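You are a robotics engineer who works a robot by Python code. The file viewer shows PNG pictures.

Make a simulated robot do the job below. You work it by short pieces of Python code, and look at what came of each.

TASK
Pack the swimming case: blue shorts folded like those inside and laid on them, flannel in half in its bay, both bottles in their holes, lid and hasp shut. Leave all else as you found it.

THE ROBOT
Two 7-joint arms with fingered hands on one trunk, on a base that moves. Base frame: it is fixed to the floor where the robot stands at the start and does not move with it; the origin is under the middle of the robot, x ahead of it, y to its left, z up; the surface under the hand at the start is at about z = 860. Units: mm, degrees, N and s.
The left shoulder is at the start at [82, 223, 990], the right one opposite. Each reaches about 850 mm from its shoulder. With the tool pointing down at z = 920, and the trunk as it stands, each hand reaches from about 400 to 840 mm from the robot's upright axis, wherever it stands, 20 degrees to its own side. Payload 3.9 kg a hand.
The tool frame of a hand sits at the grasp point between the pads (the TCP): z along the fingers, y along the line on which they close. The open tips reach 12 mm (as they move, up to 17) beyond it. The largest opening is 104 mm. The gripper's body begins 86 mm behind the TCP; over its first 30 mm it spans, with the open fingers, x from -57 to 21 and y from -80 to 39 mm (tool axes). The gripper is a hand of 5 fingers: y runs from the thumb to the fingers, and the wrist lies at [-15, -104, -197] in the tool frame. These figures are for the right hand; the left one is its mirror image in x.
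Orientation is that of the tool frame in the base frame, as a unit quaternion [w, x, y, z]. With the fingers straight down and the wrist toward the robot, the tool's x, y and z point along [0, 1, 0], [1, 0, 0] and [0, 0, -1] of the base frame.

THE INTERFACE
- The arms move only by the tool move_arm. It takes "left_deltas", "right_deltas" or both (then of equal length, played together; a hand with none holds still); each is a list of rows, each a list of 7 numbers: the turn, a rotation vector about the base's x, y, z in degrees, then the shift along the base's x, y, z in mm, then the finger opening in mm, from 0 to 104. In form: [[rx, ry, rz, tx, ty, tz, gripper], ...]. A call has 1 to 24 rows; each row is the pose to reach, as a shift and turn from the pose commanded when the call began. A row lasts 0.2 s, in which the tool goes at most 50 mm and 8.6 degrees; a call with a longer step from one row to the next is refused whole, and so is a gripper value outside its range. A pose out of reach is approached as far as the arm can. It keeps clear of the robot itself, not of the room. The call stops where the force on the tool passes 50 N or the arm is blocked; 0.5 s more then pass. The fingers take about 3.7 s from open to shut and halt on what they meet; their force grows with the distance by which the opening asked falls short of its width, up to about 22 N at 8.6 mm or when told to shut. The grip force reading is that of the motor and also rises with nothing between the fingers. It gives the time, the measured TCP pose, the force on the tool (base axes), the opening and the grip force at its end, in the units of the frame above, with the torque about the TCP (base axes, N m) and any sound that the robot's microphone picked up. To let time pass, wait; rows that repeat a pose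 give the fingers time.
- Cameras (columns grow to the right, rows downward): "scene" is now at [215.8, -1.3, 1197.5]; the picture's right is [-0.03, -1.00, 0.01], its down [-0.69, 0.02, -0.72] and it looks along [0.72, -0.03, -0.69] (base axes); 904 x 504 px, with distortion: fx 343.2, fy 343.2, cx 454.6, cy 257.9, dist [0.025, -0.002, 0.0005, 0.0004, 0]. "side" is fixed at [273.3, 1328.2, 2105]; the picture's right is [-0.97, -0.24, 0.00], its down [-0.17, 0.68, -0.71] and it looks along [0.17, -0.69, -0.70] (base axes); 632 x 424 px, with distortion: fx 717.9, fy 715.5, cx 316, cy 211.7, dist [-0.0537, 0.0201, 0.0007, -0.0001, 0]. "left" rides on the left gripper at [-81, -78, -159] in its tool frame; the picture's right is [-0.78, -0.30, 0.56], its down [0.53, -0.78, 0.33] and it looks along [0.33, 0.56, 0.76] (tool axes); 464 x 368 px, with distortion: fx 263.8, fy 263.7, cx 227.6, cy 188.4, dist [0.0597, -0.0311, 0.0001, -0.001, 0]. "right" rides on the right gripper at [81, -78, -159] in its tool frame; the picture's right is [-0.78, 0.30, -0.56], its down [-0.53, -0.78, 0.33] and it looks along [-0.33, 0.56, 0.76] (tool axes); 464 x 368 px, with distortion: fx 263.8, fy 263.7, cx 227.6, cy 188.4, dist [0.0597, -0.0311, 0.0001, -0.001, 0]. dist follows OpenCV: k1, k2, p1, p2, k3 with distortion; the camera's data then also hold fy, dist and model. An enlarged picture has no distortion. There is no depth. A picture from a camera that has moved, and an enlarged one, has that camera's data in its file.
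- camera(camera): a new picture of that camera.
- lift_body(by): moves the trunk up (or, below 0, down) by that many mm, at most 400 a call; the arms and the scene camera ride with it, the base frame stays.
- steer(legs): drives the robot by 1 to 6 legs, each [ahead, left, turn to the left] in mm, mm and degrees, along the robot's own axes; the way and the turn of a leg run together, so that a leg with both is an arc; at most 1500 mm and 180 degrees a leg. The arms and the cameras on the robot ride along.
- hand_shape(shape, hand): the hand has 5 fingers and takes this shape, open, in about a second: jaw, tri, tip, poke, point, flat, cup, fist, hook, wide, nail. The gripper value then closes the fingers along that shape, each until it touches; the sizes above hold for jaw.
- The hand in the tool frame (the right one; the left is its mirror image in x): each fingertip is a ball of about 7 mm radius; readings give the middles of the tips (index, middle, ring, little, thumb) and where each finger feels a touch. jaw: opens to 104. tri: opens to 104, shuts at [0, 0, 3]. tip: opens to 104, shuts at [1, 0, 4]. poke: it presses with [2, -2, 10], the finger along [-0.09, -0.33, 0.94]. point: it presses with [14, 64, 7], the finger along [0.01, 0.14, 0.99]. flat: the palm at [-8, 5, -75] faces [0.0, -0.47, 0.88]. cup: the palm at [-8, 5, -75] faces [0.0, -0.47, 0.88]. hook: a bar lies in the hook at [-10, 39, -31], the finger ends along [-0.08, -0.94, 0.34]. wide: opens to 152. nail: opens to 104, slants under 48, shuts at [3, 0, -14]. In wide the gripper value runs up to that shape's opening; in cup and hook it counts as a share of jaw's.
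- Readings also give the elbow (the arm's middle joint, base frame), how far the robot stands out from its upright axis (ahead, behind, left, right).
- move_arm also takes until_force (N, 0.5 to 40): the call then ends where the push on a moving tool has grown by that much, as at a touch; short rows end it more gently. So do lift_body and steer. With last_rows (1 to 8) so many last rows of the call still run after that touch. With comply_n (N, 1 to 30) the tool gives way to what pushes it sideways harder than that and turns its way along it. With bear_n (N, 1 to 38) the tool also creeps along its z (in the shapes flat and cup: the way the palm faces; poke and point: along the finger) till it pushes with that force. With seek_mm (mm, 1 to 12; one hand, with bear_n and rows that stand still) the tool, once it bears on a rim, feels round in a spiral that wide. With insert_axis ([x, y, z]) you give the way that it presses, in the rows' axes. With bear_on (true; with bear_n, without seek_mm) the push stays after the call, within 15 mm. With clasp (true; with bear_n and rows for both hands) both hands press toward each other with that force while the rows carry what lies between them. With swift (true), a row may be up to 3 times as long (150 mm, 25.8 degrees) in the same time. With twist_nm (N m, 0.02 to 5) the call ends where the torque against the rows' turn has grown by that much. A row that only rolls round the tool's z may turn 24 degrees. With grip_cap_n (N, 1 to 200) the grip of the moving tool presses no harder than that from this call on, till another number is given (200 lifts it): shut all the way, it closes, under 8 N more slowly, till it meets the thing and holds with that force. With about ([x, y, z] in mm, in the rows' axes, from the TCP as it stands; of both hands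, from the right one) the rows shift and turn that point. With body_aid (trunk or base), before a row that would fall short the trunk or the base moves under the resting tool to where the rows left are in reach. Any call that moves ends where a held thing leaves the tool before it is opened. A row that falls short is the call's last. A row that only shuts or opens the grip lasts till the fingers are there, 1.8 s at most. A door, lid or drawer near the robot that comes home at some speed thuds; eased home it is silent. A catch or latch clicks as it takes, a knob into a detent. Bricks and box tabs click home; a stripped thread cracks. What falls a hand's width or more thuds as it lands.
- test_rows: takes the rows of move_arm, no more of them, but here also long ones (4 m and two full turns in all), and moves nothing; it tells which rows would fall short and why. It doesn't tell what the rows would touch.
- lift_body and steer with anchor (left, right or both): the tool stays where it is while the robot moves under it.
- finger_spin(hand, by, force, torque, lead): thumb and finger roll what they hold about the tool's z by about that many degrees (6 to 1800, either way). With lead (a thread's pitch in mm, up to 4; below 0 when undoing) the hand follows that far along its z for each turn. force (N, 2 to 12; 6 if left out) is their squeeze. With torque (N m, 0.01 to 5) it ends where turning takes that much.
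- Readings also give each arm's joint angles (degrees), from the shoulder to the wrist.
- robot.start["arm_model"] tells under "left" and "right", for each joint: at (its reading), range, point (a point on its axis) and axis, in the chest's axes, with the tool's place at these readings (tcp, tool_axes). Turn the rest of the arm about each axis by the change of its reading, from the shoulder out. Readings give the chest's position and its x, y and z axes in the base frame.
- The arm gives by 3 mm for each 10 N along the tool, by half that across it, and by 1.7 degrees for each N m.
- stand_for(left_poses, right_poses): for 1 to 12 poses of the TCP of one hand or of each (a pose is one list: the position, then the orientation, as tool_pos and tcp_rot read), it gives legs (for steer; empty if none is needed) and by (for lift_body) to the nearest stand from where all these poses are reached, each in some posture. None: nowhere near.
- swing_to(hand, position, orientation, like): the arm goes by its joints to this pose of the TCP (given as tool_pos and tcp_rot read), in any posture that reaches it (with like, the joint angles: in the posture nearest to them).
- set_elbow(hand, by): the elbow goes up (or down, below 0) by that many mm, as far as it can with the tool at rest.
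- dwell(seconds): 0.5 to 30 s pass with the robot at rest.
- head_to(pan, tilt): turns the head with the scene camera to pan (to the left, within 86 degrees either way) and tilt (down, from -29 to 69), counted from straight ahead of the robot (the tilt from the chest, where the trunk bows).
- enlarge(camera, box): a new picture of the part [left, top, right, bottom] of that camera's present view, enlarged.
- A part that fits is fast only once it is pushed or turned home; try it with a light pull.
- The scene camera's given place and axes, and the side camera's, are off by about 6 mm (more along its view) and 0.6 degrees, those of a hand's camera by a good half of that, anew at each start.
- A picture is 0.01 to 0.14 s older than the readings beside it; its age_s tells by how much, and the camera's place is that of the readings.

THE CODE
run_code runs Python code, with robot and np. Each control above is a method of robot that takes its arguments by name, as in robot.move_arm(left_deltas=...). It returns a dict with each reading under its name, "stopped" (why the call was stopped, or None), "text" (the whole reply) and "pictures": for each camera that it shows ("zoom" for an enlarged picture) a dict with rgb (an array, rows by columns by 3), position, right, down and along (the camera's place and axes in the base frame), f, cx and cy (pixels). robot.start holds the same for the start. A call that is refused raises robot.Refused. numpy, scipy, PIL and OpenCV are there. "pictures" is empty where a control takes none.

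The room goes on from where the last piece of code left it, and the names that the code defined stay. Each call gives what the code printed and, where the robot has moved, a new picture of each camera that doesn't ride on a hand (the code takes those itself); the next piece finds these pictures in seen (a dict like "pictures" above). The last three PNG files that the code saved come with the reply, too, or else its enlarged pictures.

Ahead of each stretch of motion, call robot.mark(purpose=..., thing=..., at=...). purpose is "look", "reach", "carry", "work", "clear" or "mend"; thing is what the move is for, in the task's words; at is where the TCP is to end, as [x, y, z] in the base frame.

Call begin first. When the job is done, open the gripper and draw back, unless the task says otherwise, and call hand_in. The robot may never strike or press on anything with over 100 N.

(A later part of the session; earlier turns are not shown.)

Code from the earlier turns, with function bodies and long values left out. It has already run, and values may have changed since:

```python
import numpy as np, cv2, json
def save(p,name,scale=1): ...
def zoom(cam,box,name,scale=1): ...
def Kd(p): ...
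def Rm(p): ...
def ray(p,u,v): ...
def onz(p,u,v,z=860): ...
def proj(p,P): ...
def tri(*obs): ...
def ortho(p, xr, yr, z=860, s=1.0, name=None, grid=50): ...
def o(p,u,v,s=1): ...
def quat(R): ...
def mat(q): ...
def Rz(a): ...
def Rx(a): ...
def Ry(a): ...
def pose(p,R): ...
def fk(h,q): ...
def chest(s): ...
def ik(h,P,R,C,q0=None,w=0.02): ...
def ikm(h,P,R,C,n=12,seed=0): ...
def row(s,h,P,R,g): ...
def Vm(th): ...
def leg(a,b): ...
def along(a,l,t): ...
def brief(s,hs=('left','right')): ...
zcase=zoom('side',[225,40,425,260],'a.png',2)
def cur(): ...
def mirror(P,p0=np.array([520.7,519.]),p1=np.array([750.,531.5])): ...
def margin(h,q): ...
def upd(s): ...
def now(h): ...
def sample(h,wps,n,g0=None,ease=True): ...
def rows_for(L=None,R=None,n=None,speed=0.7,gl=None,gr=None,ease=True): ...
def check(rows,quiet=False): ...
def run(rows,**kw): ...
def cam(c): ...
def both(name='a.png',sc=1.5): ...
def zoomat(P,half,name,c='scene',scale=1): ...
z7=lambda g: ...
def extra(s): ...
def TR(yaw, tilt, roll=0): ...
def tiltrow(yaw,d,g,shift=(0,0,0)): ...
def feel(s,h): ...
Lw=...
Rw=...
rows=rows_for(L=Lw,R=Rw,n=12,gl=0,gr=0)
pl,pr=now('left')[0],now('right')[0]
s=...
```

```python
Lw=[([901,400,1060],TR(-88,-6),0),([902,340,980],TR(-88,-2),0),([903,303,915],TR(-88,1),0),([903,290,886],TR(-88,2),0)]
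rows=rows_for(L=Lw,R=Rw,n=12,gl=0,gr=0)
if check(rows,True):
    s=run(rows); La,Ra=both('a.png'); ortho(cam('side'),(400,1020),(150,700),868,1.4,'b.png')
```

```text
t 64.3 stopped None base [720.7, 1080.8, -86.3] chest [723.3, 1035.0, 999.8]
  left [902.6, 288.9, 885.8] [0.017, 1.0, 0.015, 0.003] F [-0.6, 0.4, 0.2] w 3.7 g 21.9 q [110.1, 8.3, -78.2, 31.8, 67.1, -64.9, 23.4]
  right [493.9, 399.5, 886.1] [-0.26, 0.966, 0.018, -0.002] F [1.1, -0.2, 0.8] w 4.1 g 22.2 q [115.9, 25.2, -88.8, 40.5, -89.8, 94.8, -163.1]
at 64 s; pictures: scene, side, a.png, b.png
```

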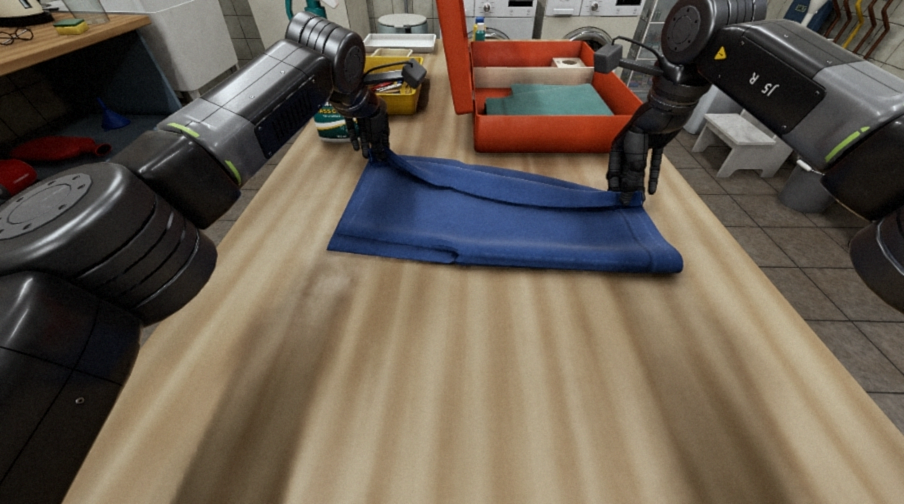

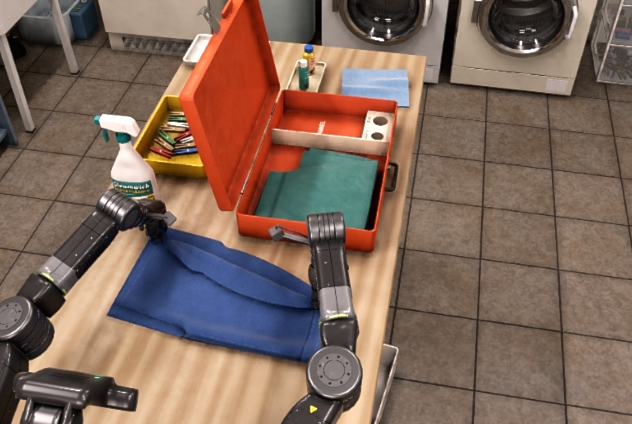

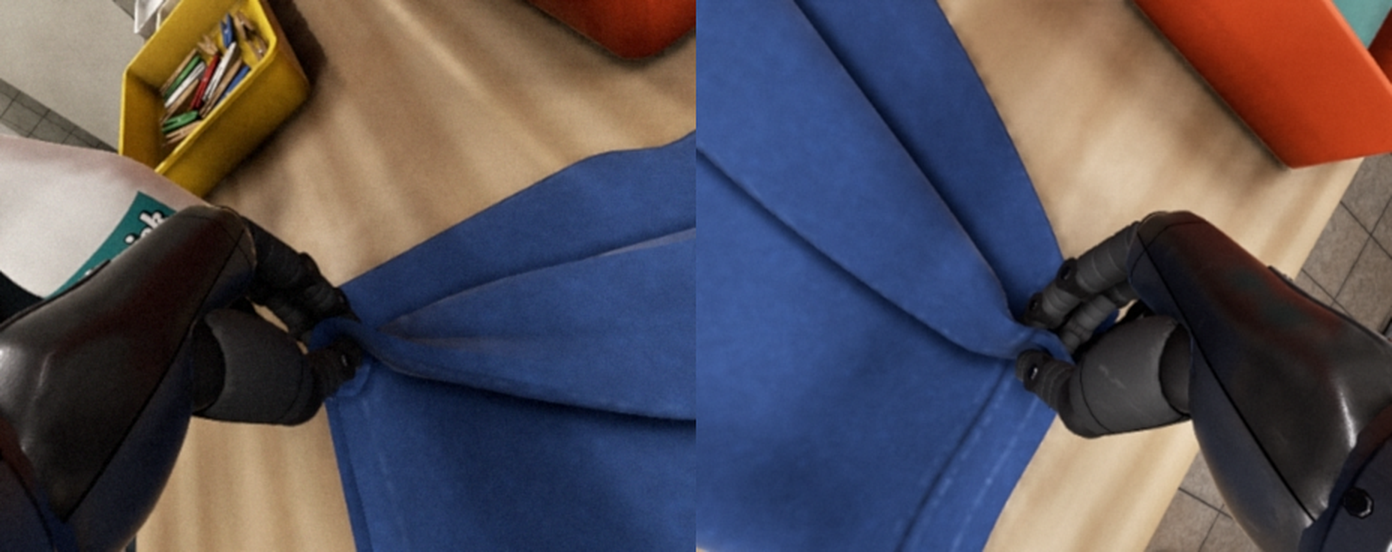

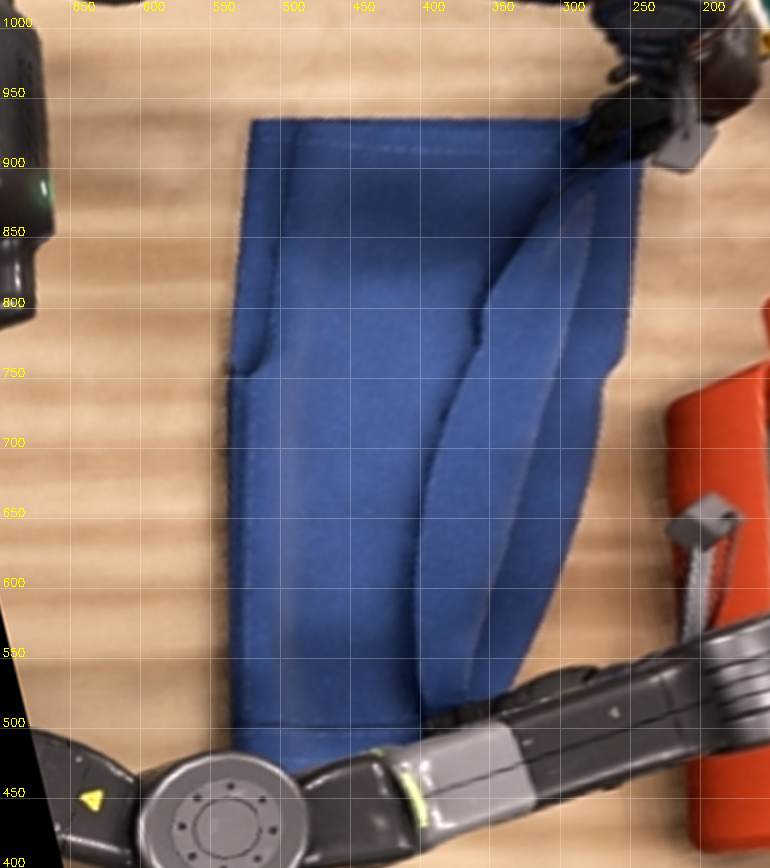

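```python
z=zoom('scene',[310,140,500,280],'a.png',1.3); z=zoom('scene',[500,150,700,290],'b.png',1.3); z=zoom('side',[95,210,345,375],'c.png',2)
```

```text
at 64 s; pictures: a.png, b.png, c.png
```

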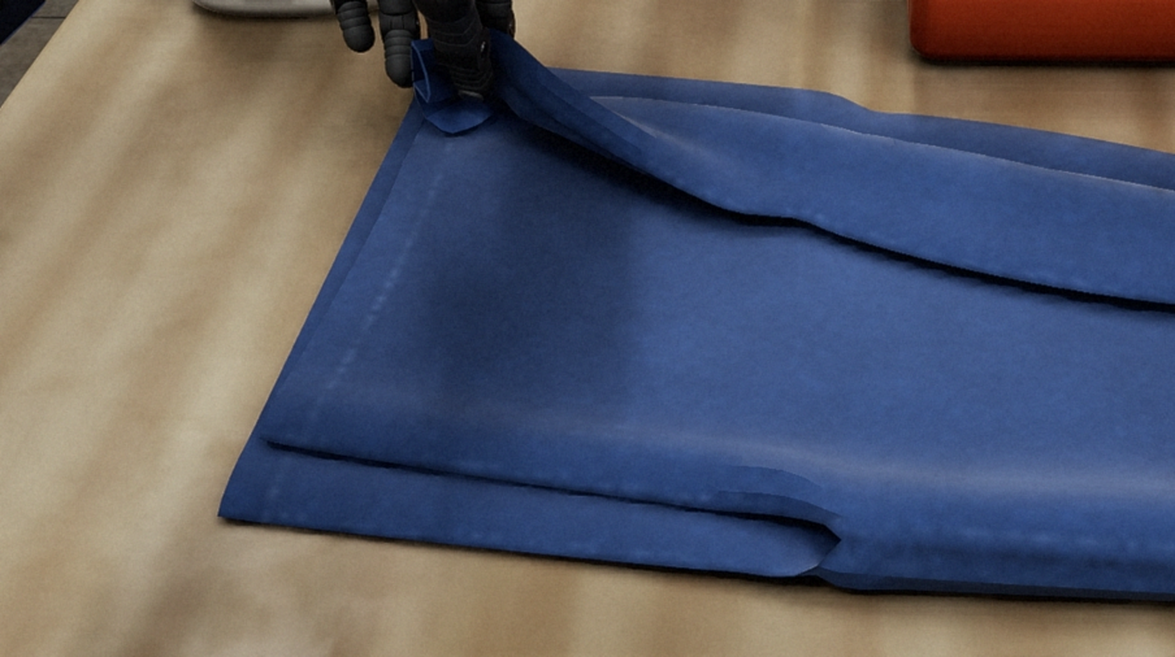

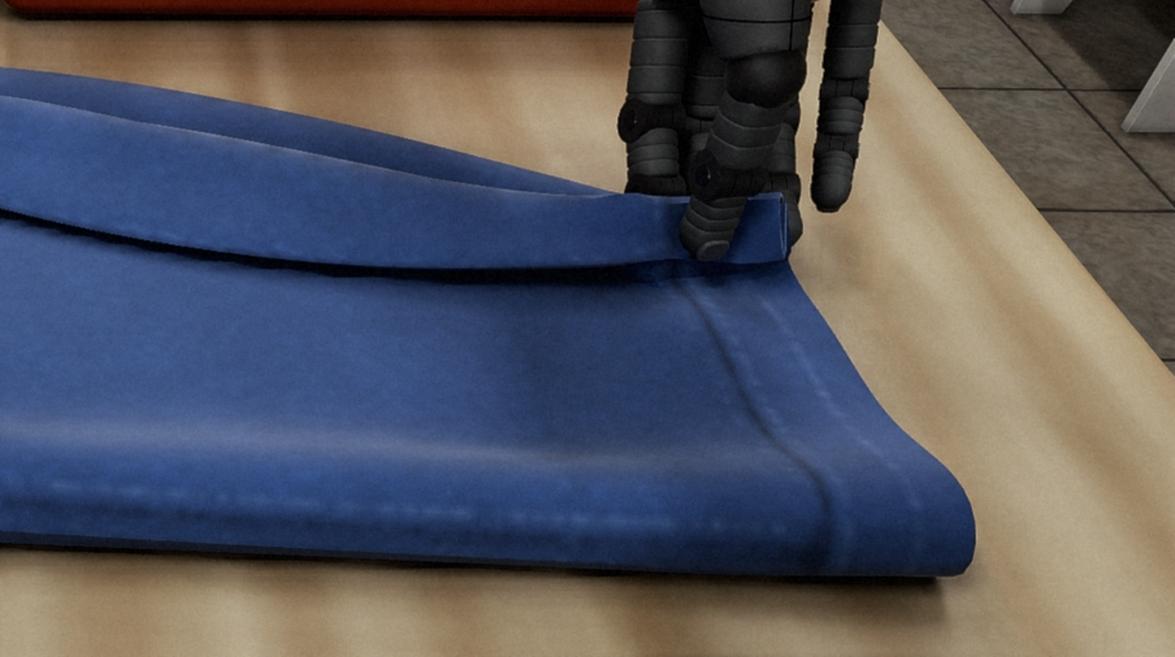

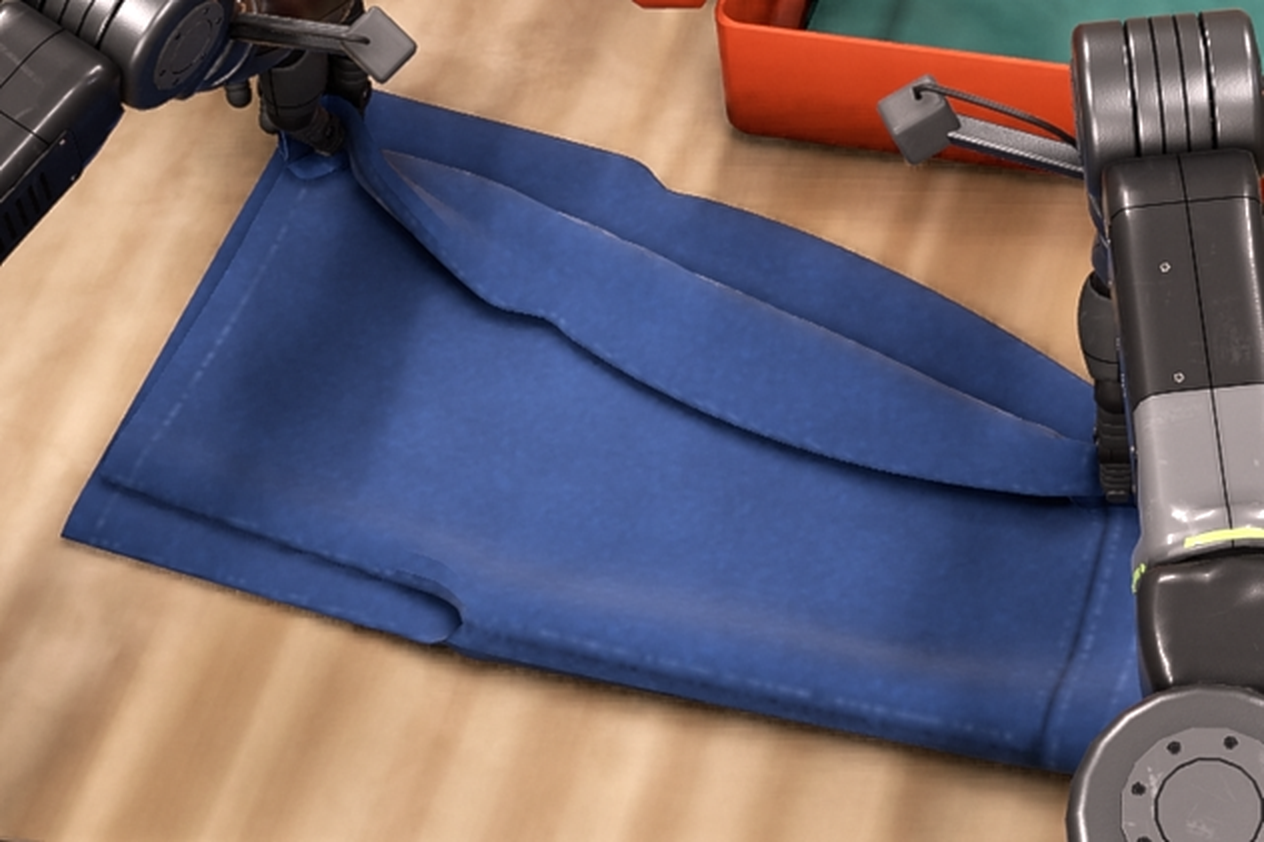

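```python
zA=zoom('scene',[310,140,500,280],'/tmp/x.png'); zB=zoom('scene',[500,150,700,290],'/tmp/x.png'); zC=zoom('side',[95,210,345,375],'/tmp/x.png')
print('lower inner',tri(o(zA,219,515,1.3),o(zC,62,535,2)))
print('upper inner',tri(o(zA,263,440,1.3),o(zC,103,477,2)))
print('crotch',tri(o(zA,840,538,1.3),o(zC,462,623,2)))
print('notch lower',tri(o(zA,832,93,1.3),o(zC,640,160,2)))
print('notch upper',tri(o(zA,745,215,1.3),o(zC,505,308,2)))
print('seam at waistband',tri(o(zB,826,527,1.3),o(zC,1050,725,2)))
```

```text
lower inner (array([943.4, 508.2, 848.8]), [0.0, 0.0])
upper inner (array([937. , 478.5, 854.4]), [0.2, 0.2])
crotch (array([749.3, 525.2, 868.5]), [1.7, 1.7])
notch lower (array([767.7, 246.6, 857. ]), [2.2, 2.2])
notch upper (array([793.4, 356.3, 867. ]), [1.7, 1.7])
seam at waistband (array([496.5, 524.3, 873.3]), [5.6, 5.6])
at 64 s; pictures: x.png
```

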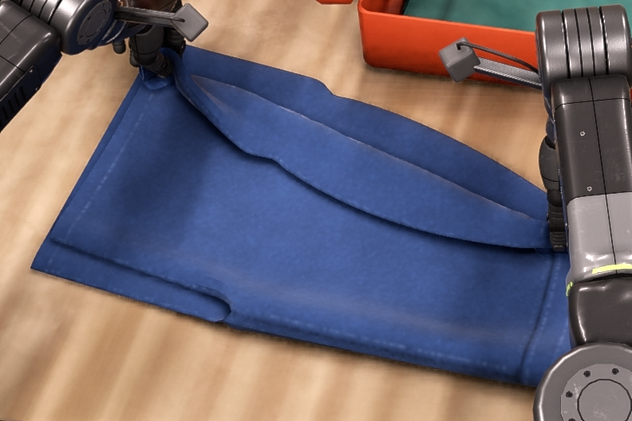

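```python
robot.mark(purpose='mend',thing='blue shorts',at=[903,317,886])
Lw=[([903,312,925],TR(-88,1),0),([902,355,990],TR(-88,-2),0),([901,425,1075],TR(-88,-6),0),([901,480,1125],TR(-88,-8),0),([901,515,1136],TR(-88,-8),0)]
Rw=[([494,410,910],TR(-88,-27),0),([494,428,942],TR(-88,-22),0),([494,455,975],TR(-88,-17),0),([494,482,996],TR(-88,-14),0),([494,502,1003],TR(-88,-12),0)]
rows=rows_for(L=Lw,R=Rw,n=13,gl=0,gr=0)
pl,pr=now('left')[0],now('right')[0]
print([round(np.linalg.norm(pl+a[3:6]-pr-b[3:6])) for a,b in zip(np.array(rows['left_deltas']),np.array(rows['right_deltas']))])
if check(rows,True):
    s=run(rows); La,Ra=both('a.png'); z=zoom('scene',[290,170,520,300],'b.png',1.3); z=zoom('side',[70,200,345,385],'c.png',2)
```

```text
[422, 421, 420, 418, 417, 417, 418, 419, 421, 424, 426, 428, 428]
t 67.5 stopped None base [720.7, 1080.8, -86.3] chest [723.3, 1036.5, 999.6]
  left [901.8, 515.4, 1135.3] [-0.066, 0.998, 0.022, -0.001] F [-1.1, -0.1, -1.5] w 3.7 g 21.8 q [137.3, 24.5, -74.8, 66.3, 86.3, -106.0, 40.9]
  right [494.3, 502.5, 1003.0] [-0.105, 0.994, 0.015, -0.002] F [0.9, 0.0, 0.4] w 1.9 g 22.1 q [128.6, 47.9, -83.0, 88.3, -91.5, 96.8, -138.2]
at 69 s; pictures: scene, side, a.png, b.png, c.png
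```

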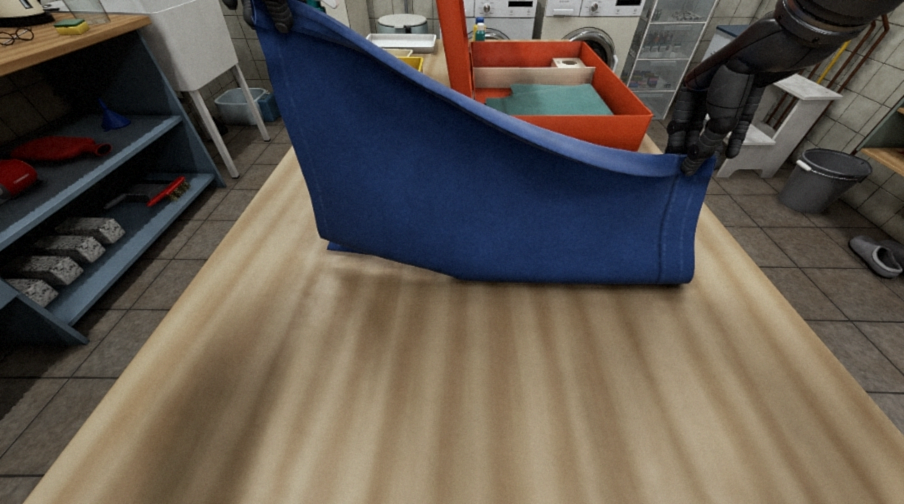

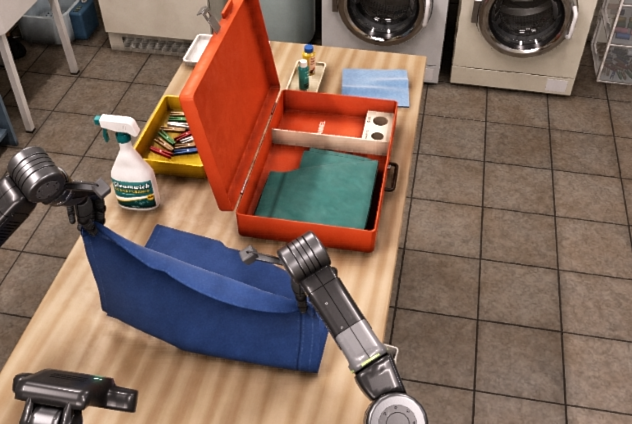

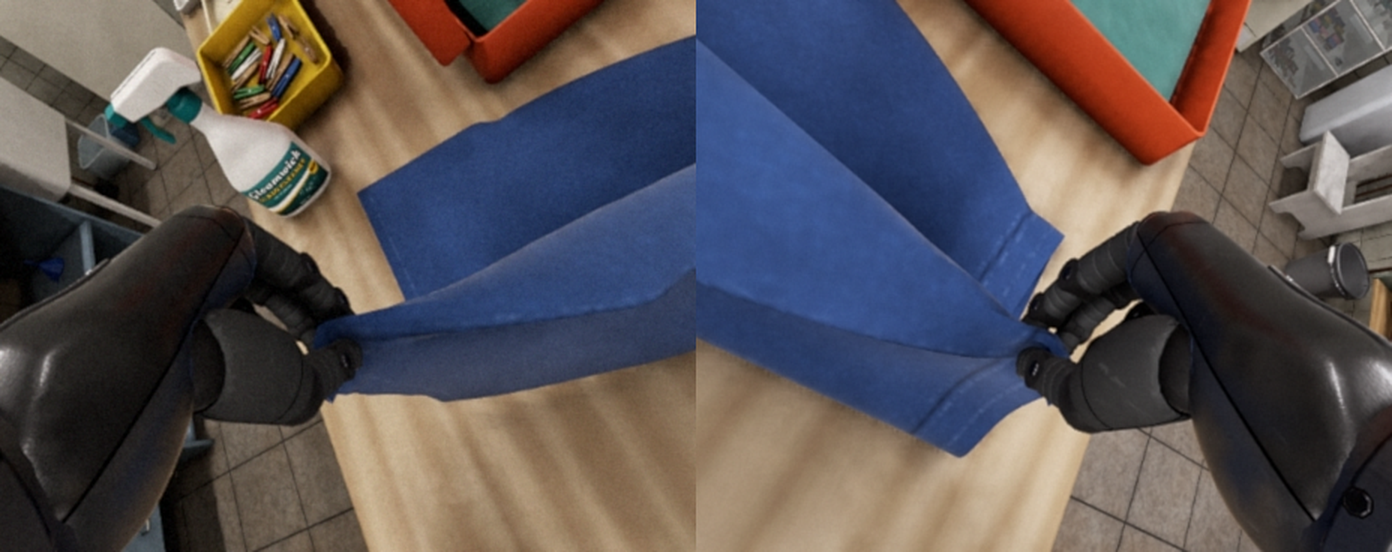

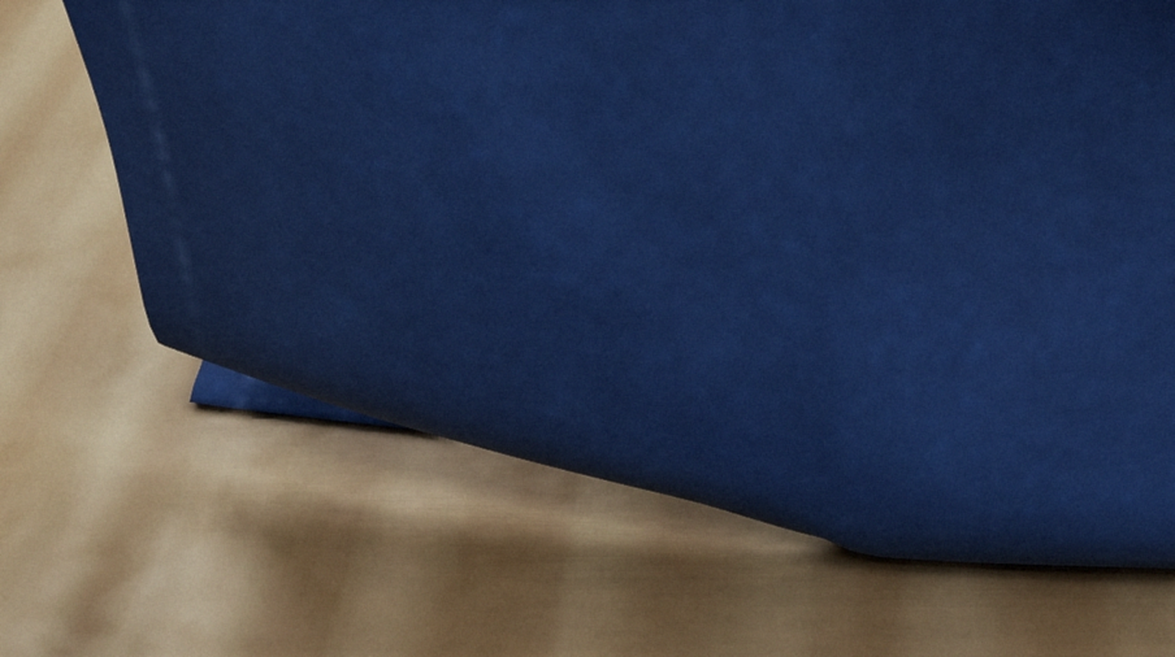

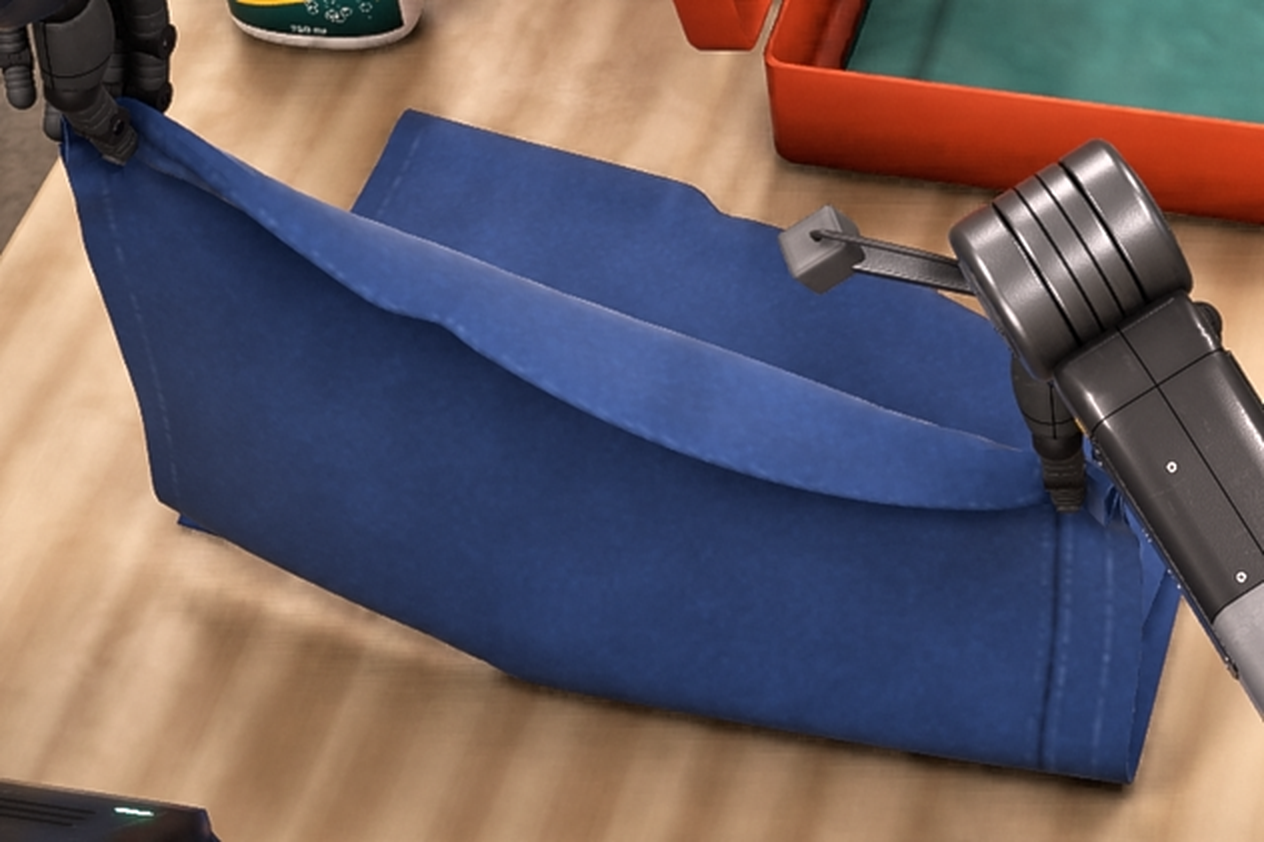

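```python
robot.mark(purpose='work',thing='blue shorts',at=[903,317,886])
Lw=[([901,487,1110],TR(-88,-8),0),([901,428,1056],TR(-88,-7),0),([902,368,978],TR(-88,-5),0),([902,331,915],TR(-88,-4),0),([902,317,886],TR(-88,-3),0)]
Rw=[([495,481,988],TR(-88,-14),0),([495,456,964],TR(-88,-18),0),([495,435,934],TR(-88,-23),0),([495,420,903],TR(-88,-27),0),([495,414,886],TR(-88,-30),0)]
rows=rows_for(L=Lw,R=Rw,n=14,gl=0,gr=0)
pl,pr=now('left')[0],now('right')[0]
print([round(np.linalg.norm(pl+a[3:6]-pr-b[3:6])) for a,b in zip(np.array(rows['left_deltas']),np.array(rows['right_deltas']))])
if check(rows,True):
    s=run(rows); z=zoom('scene',[310,140,500,280],'a.png',1.3); z=zoom('scene',[500,150,700,290],'b.png',1.3); z=zoom('side',[95,210,345,375],'c.png',2)
```

```text
[426, 423, 421, 419, 417, 416, 415, 415, 415, 415, 416, 417, 418, 418]
t 73.2 stopped None base [720.7, 1080.8, -86.3] chest [723.4, 1035.3, 1000.1]
  left [902.4, 317.7, 886.6] [-0.031, 0.999, 0.017, -0.001] F [-0.1, -0.2, 0.2] w 3.7 g 21.9 q [111.8, 11.2, -81.9, 37.7, 72.4, -70.9, 26.1]
  right [495.4, 413.1, 885.6] [-0.257, 0.966, 0.017, -0.006] F [0.6, 0.4, 0.5] w 1.5 g 21.4 q [115.7, 28.8, -88.0, 48.7, -90.4, 95.1, -158.7]
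at 73 s; pictures: scene, side, a.png, b.png, c.png
```

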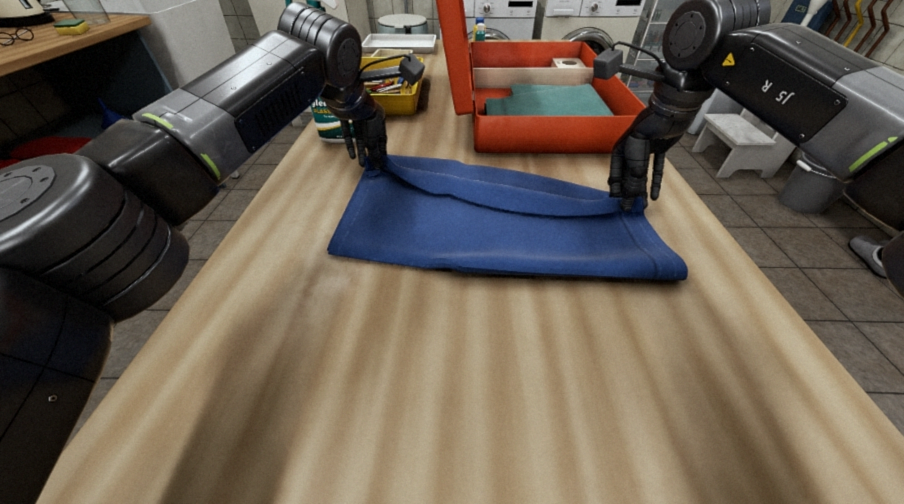

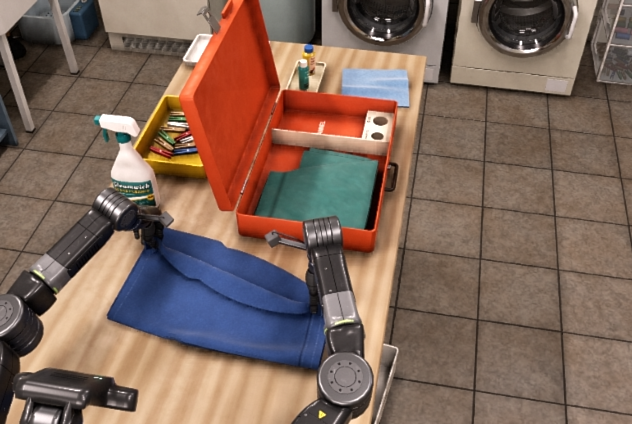

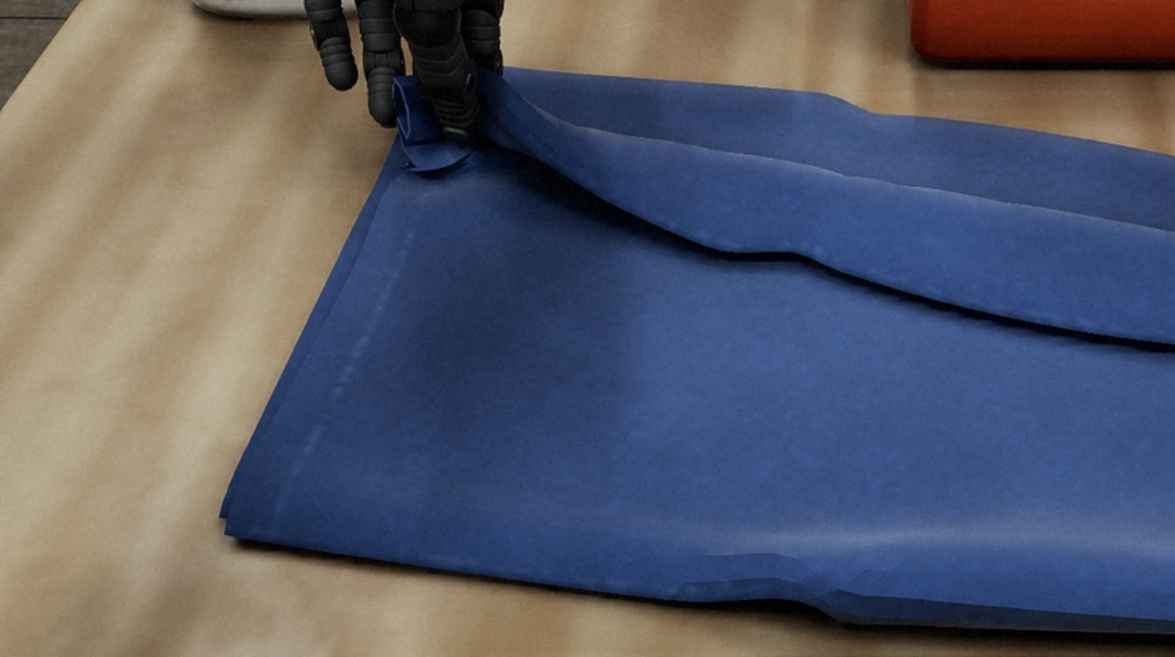

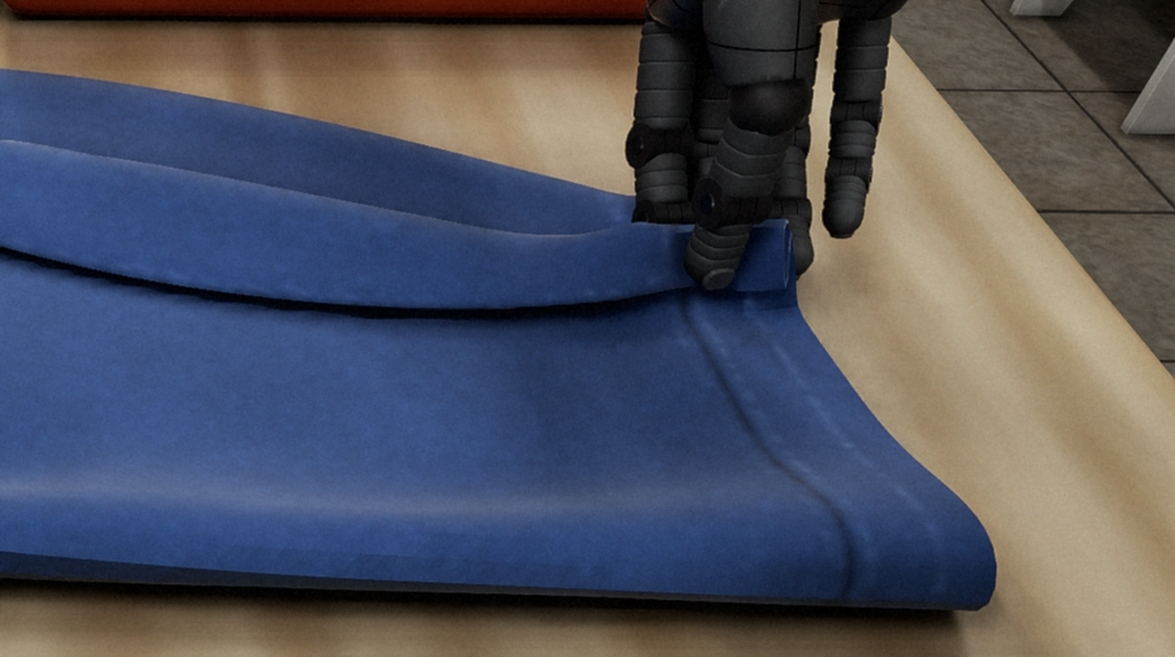

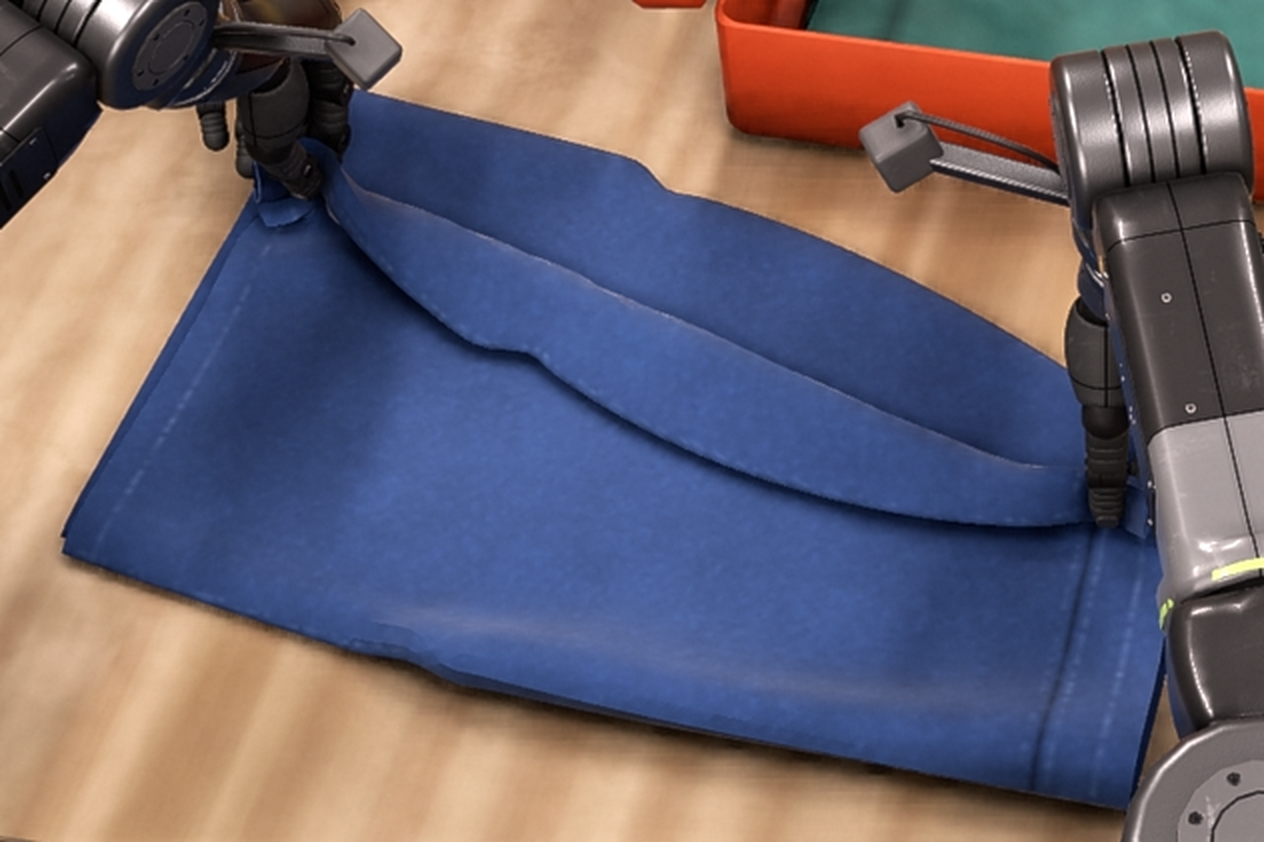

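```python
robot.mark(purpose='clear',thing='blue shorts',at=[902,305,888])
rr=[[0,0,0,0,-4,0,0],[0,0,0,0,-8,0,0],[0,0,0,0,-9,0,12],[0,0,0,0,-10,1,24],[0,0,0,0,-10,2,36],[0,0,0,0,-10,2,50],[0,0,0,0,-10,2,50],[0,0,0,0,-10,2,50]]
s=run(dict(left_deltas=rr,right_deltas=rr))
La,Ra=both('a.png'); z=zoom('scene',[320,120,700,290],'b.png',1.3); z=zoom('side',[95,210,345,375],'c.png',2)
```

```text
t 75.7 stopped None base [720.7, 1080.8, -86.3] chest [723.6, 1036.0, 1000.2]
  left [902.1, 307.8, 888.3] [-0.031, 0.999, 0.017, -0.001] F [-0.4, 0.2, -0.6] w 48.8 g 0.0 q [112.1, 7.1, -81.0, 28.9, 73.1, -69.8, 21.4]
  right [495.1, 403.3, 889.0] [-0.256, 0.966, 0.017, -0.006] F [0.9, 1.8, 4.5] w 49.2 g 0.1 q [115.9, 26.1, -88.1, 42.9, -90.7, 95.1, -161.8]
at 76 s; pictures: scene, side, a.png, b.png, c.png
```

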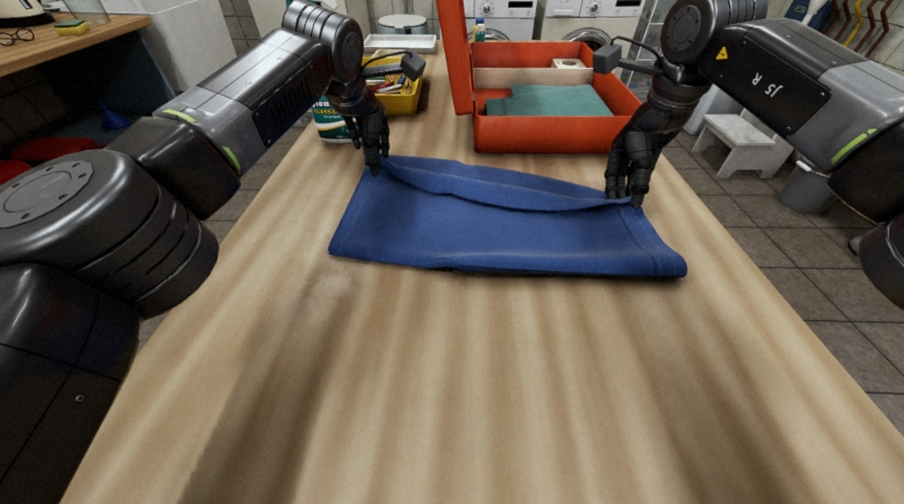

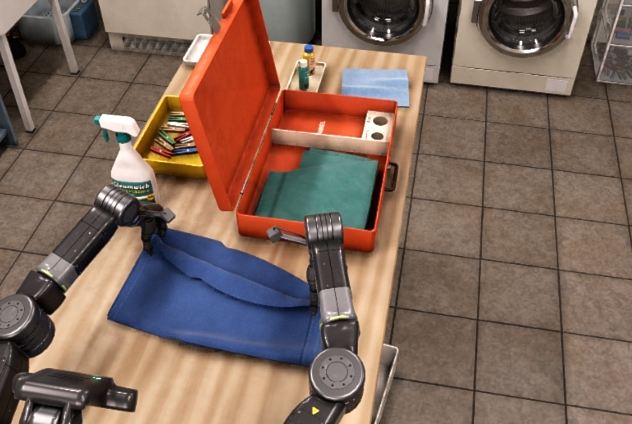

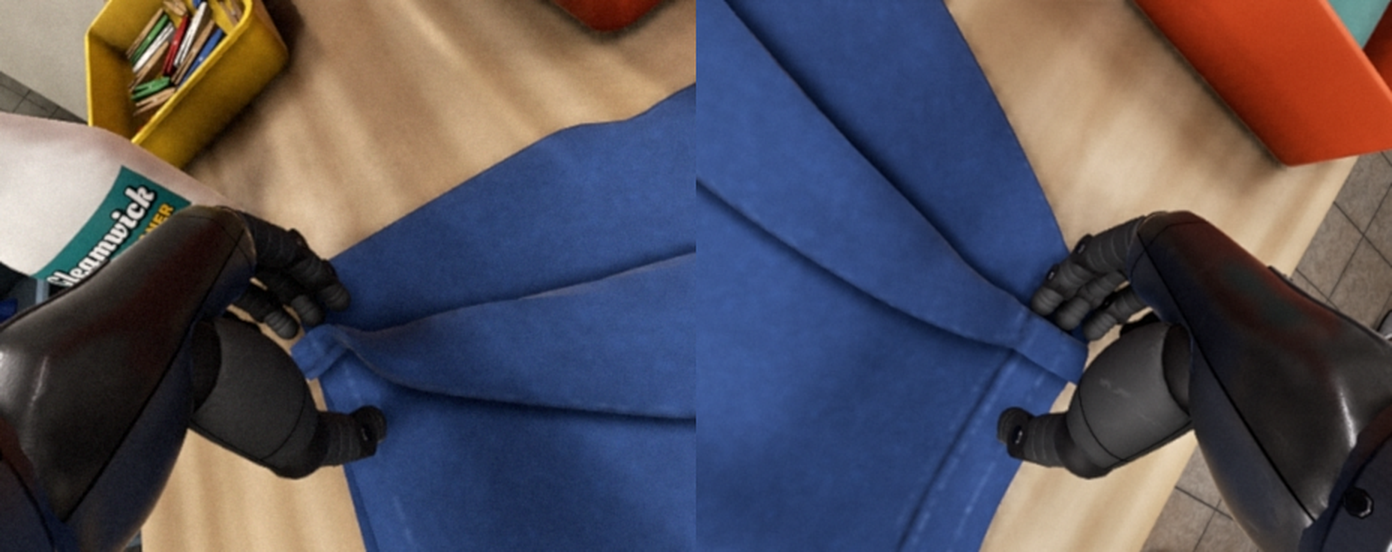

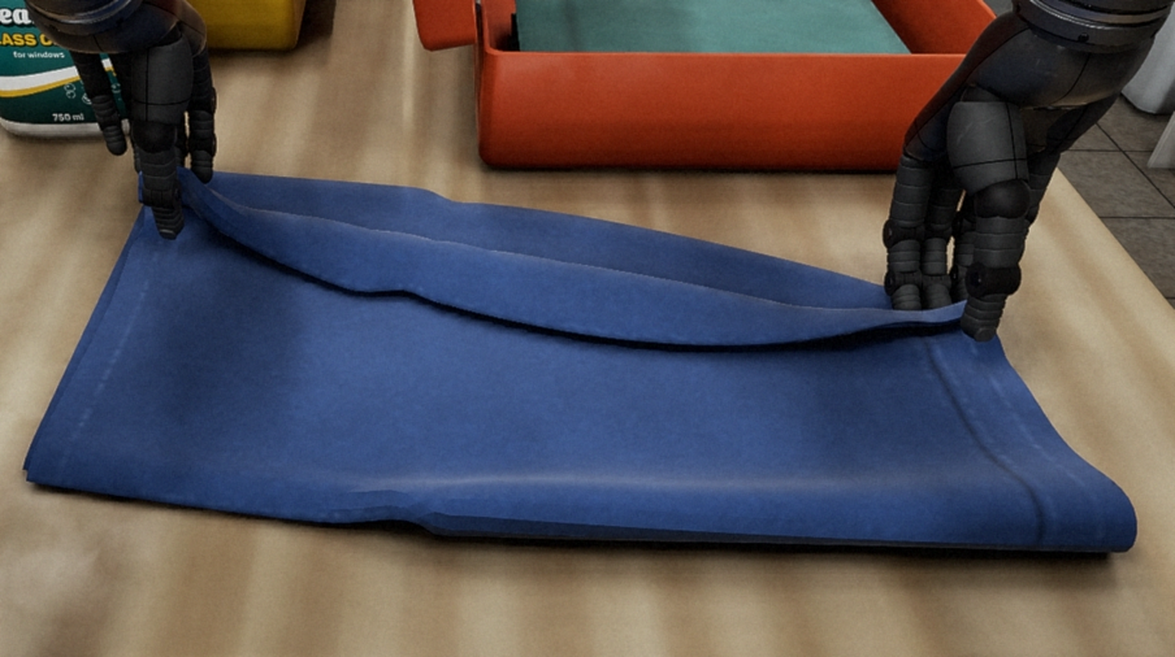

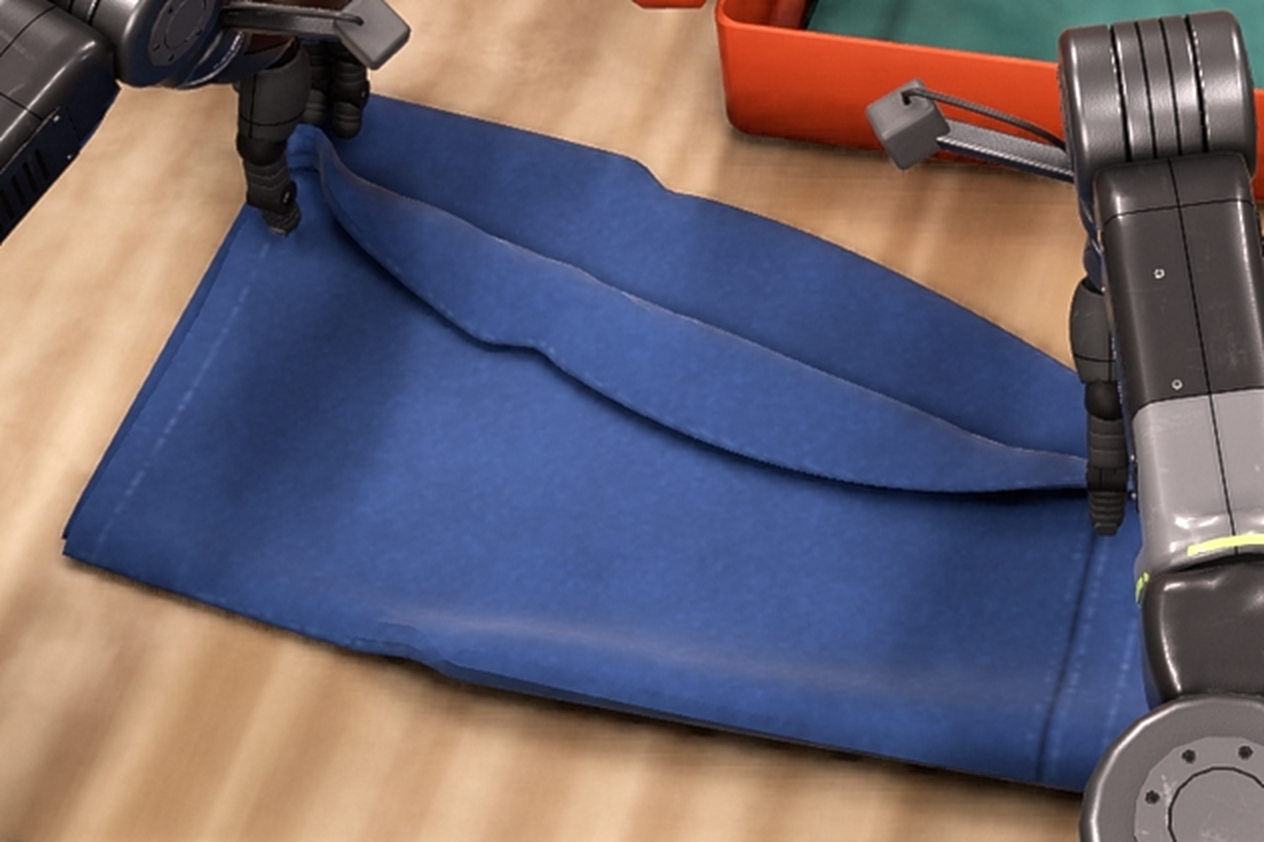

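```python
Sx=cam('scene')
ortho(zoom('side',[95,200,345,375],'/tmp/x.png'),(430,980),(180,580),876,2,'a.png')
ortho(La,(740,960),(200,420),878,3,'b.png',grid=20); ortho(Ra,(440,700),(260,480),878,3,'c.png',grid=20)
print('waistband at strip edge',tri(o(Ra,1016-696,348,1.5),o(z0:=zoom('scene',[320,120,700,290],'/tmp/x.png'),886,323,1.3)))
print('lid corner',tri(o(z0,425,48,1.3),o(zcase,228,650,2)),tri(o(z0,476,45,1.3),o(zcase,280,653,2)))
import os; os.remove('/tmp/x.png')
```

```text
waistband at strip edge (array([513., 403., 878.]), [11.0, 11.0])
lid corner (array([772.1, 221.9, 937.1]), [3.6, 3.6]) (array([741.1, 216.7, 937.2]), [2.9, 2.9])
at 76 s; pictures: a.png, b.png, c.png
```

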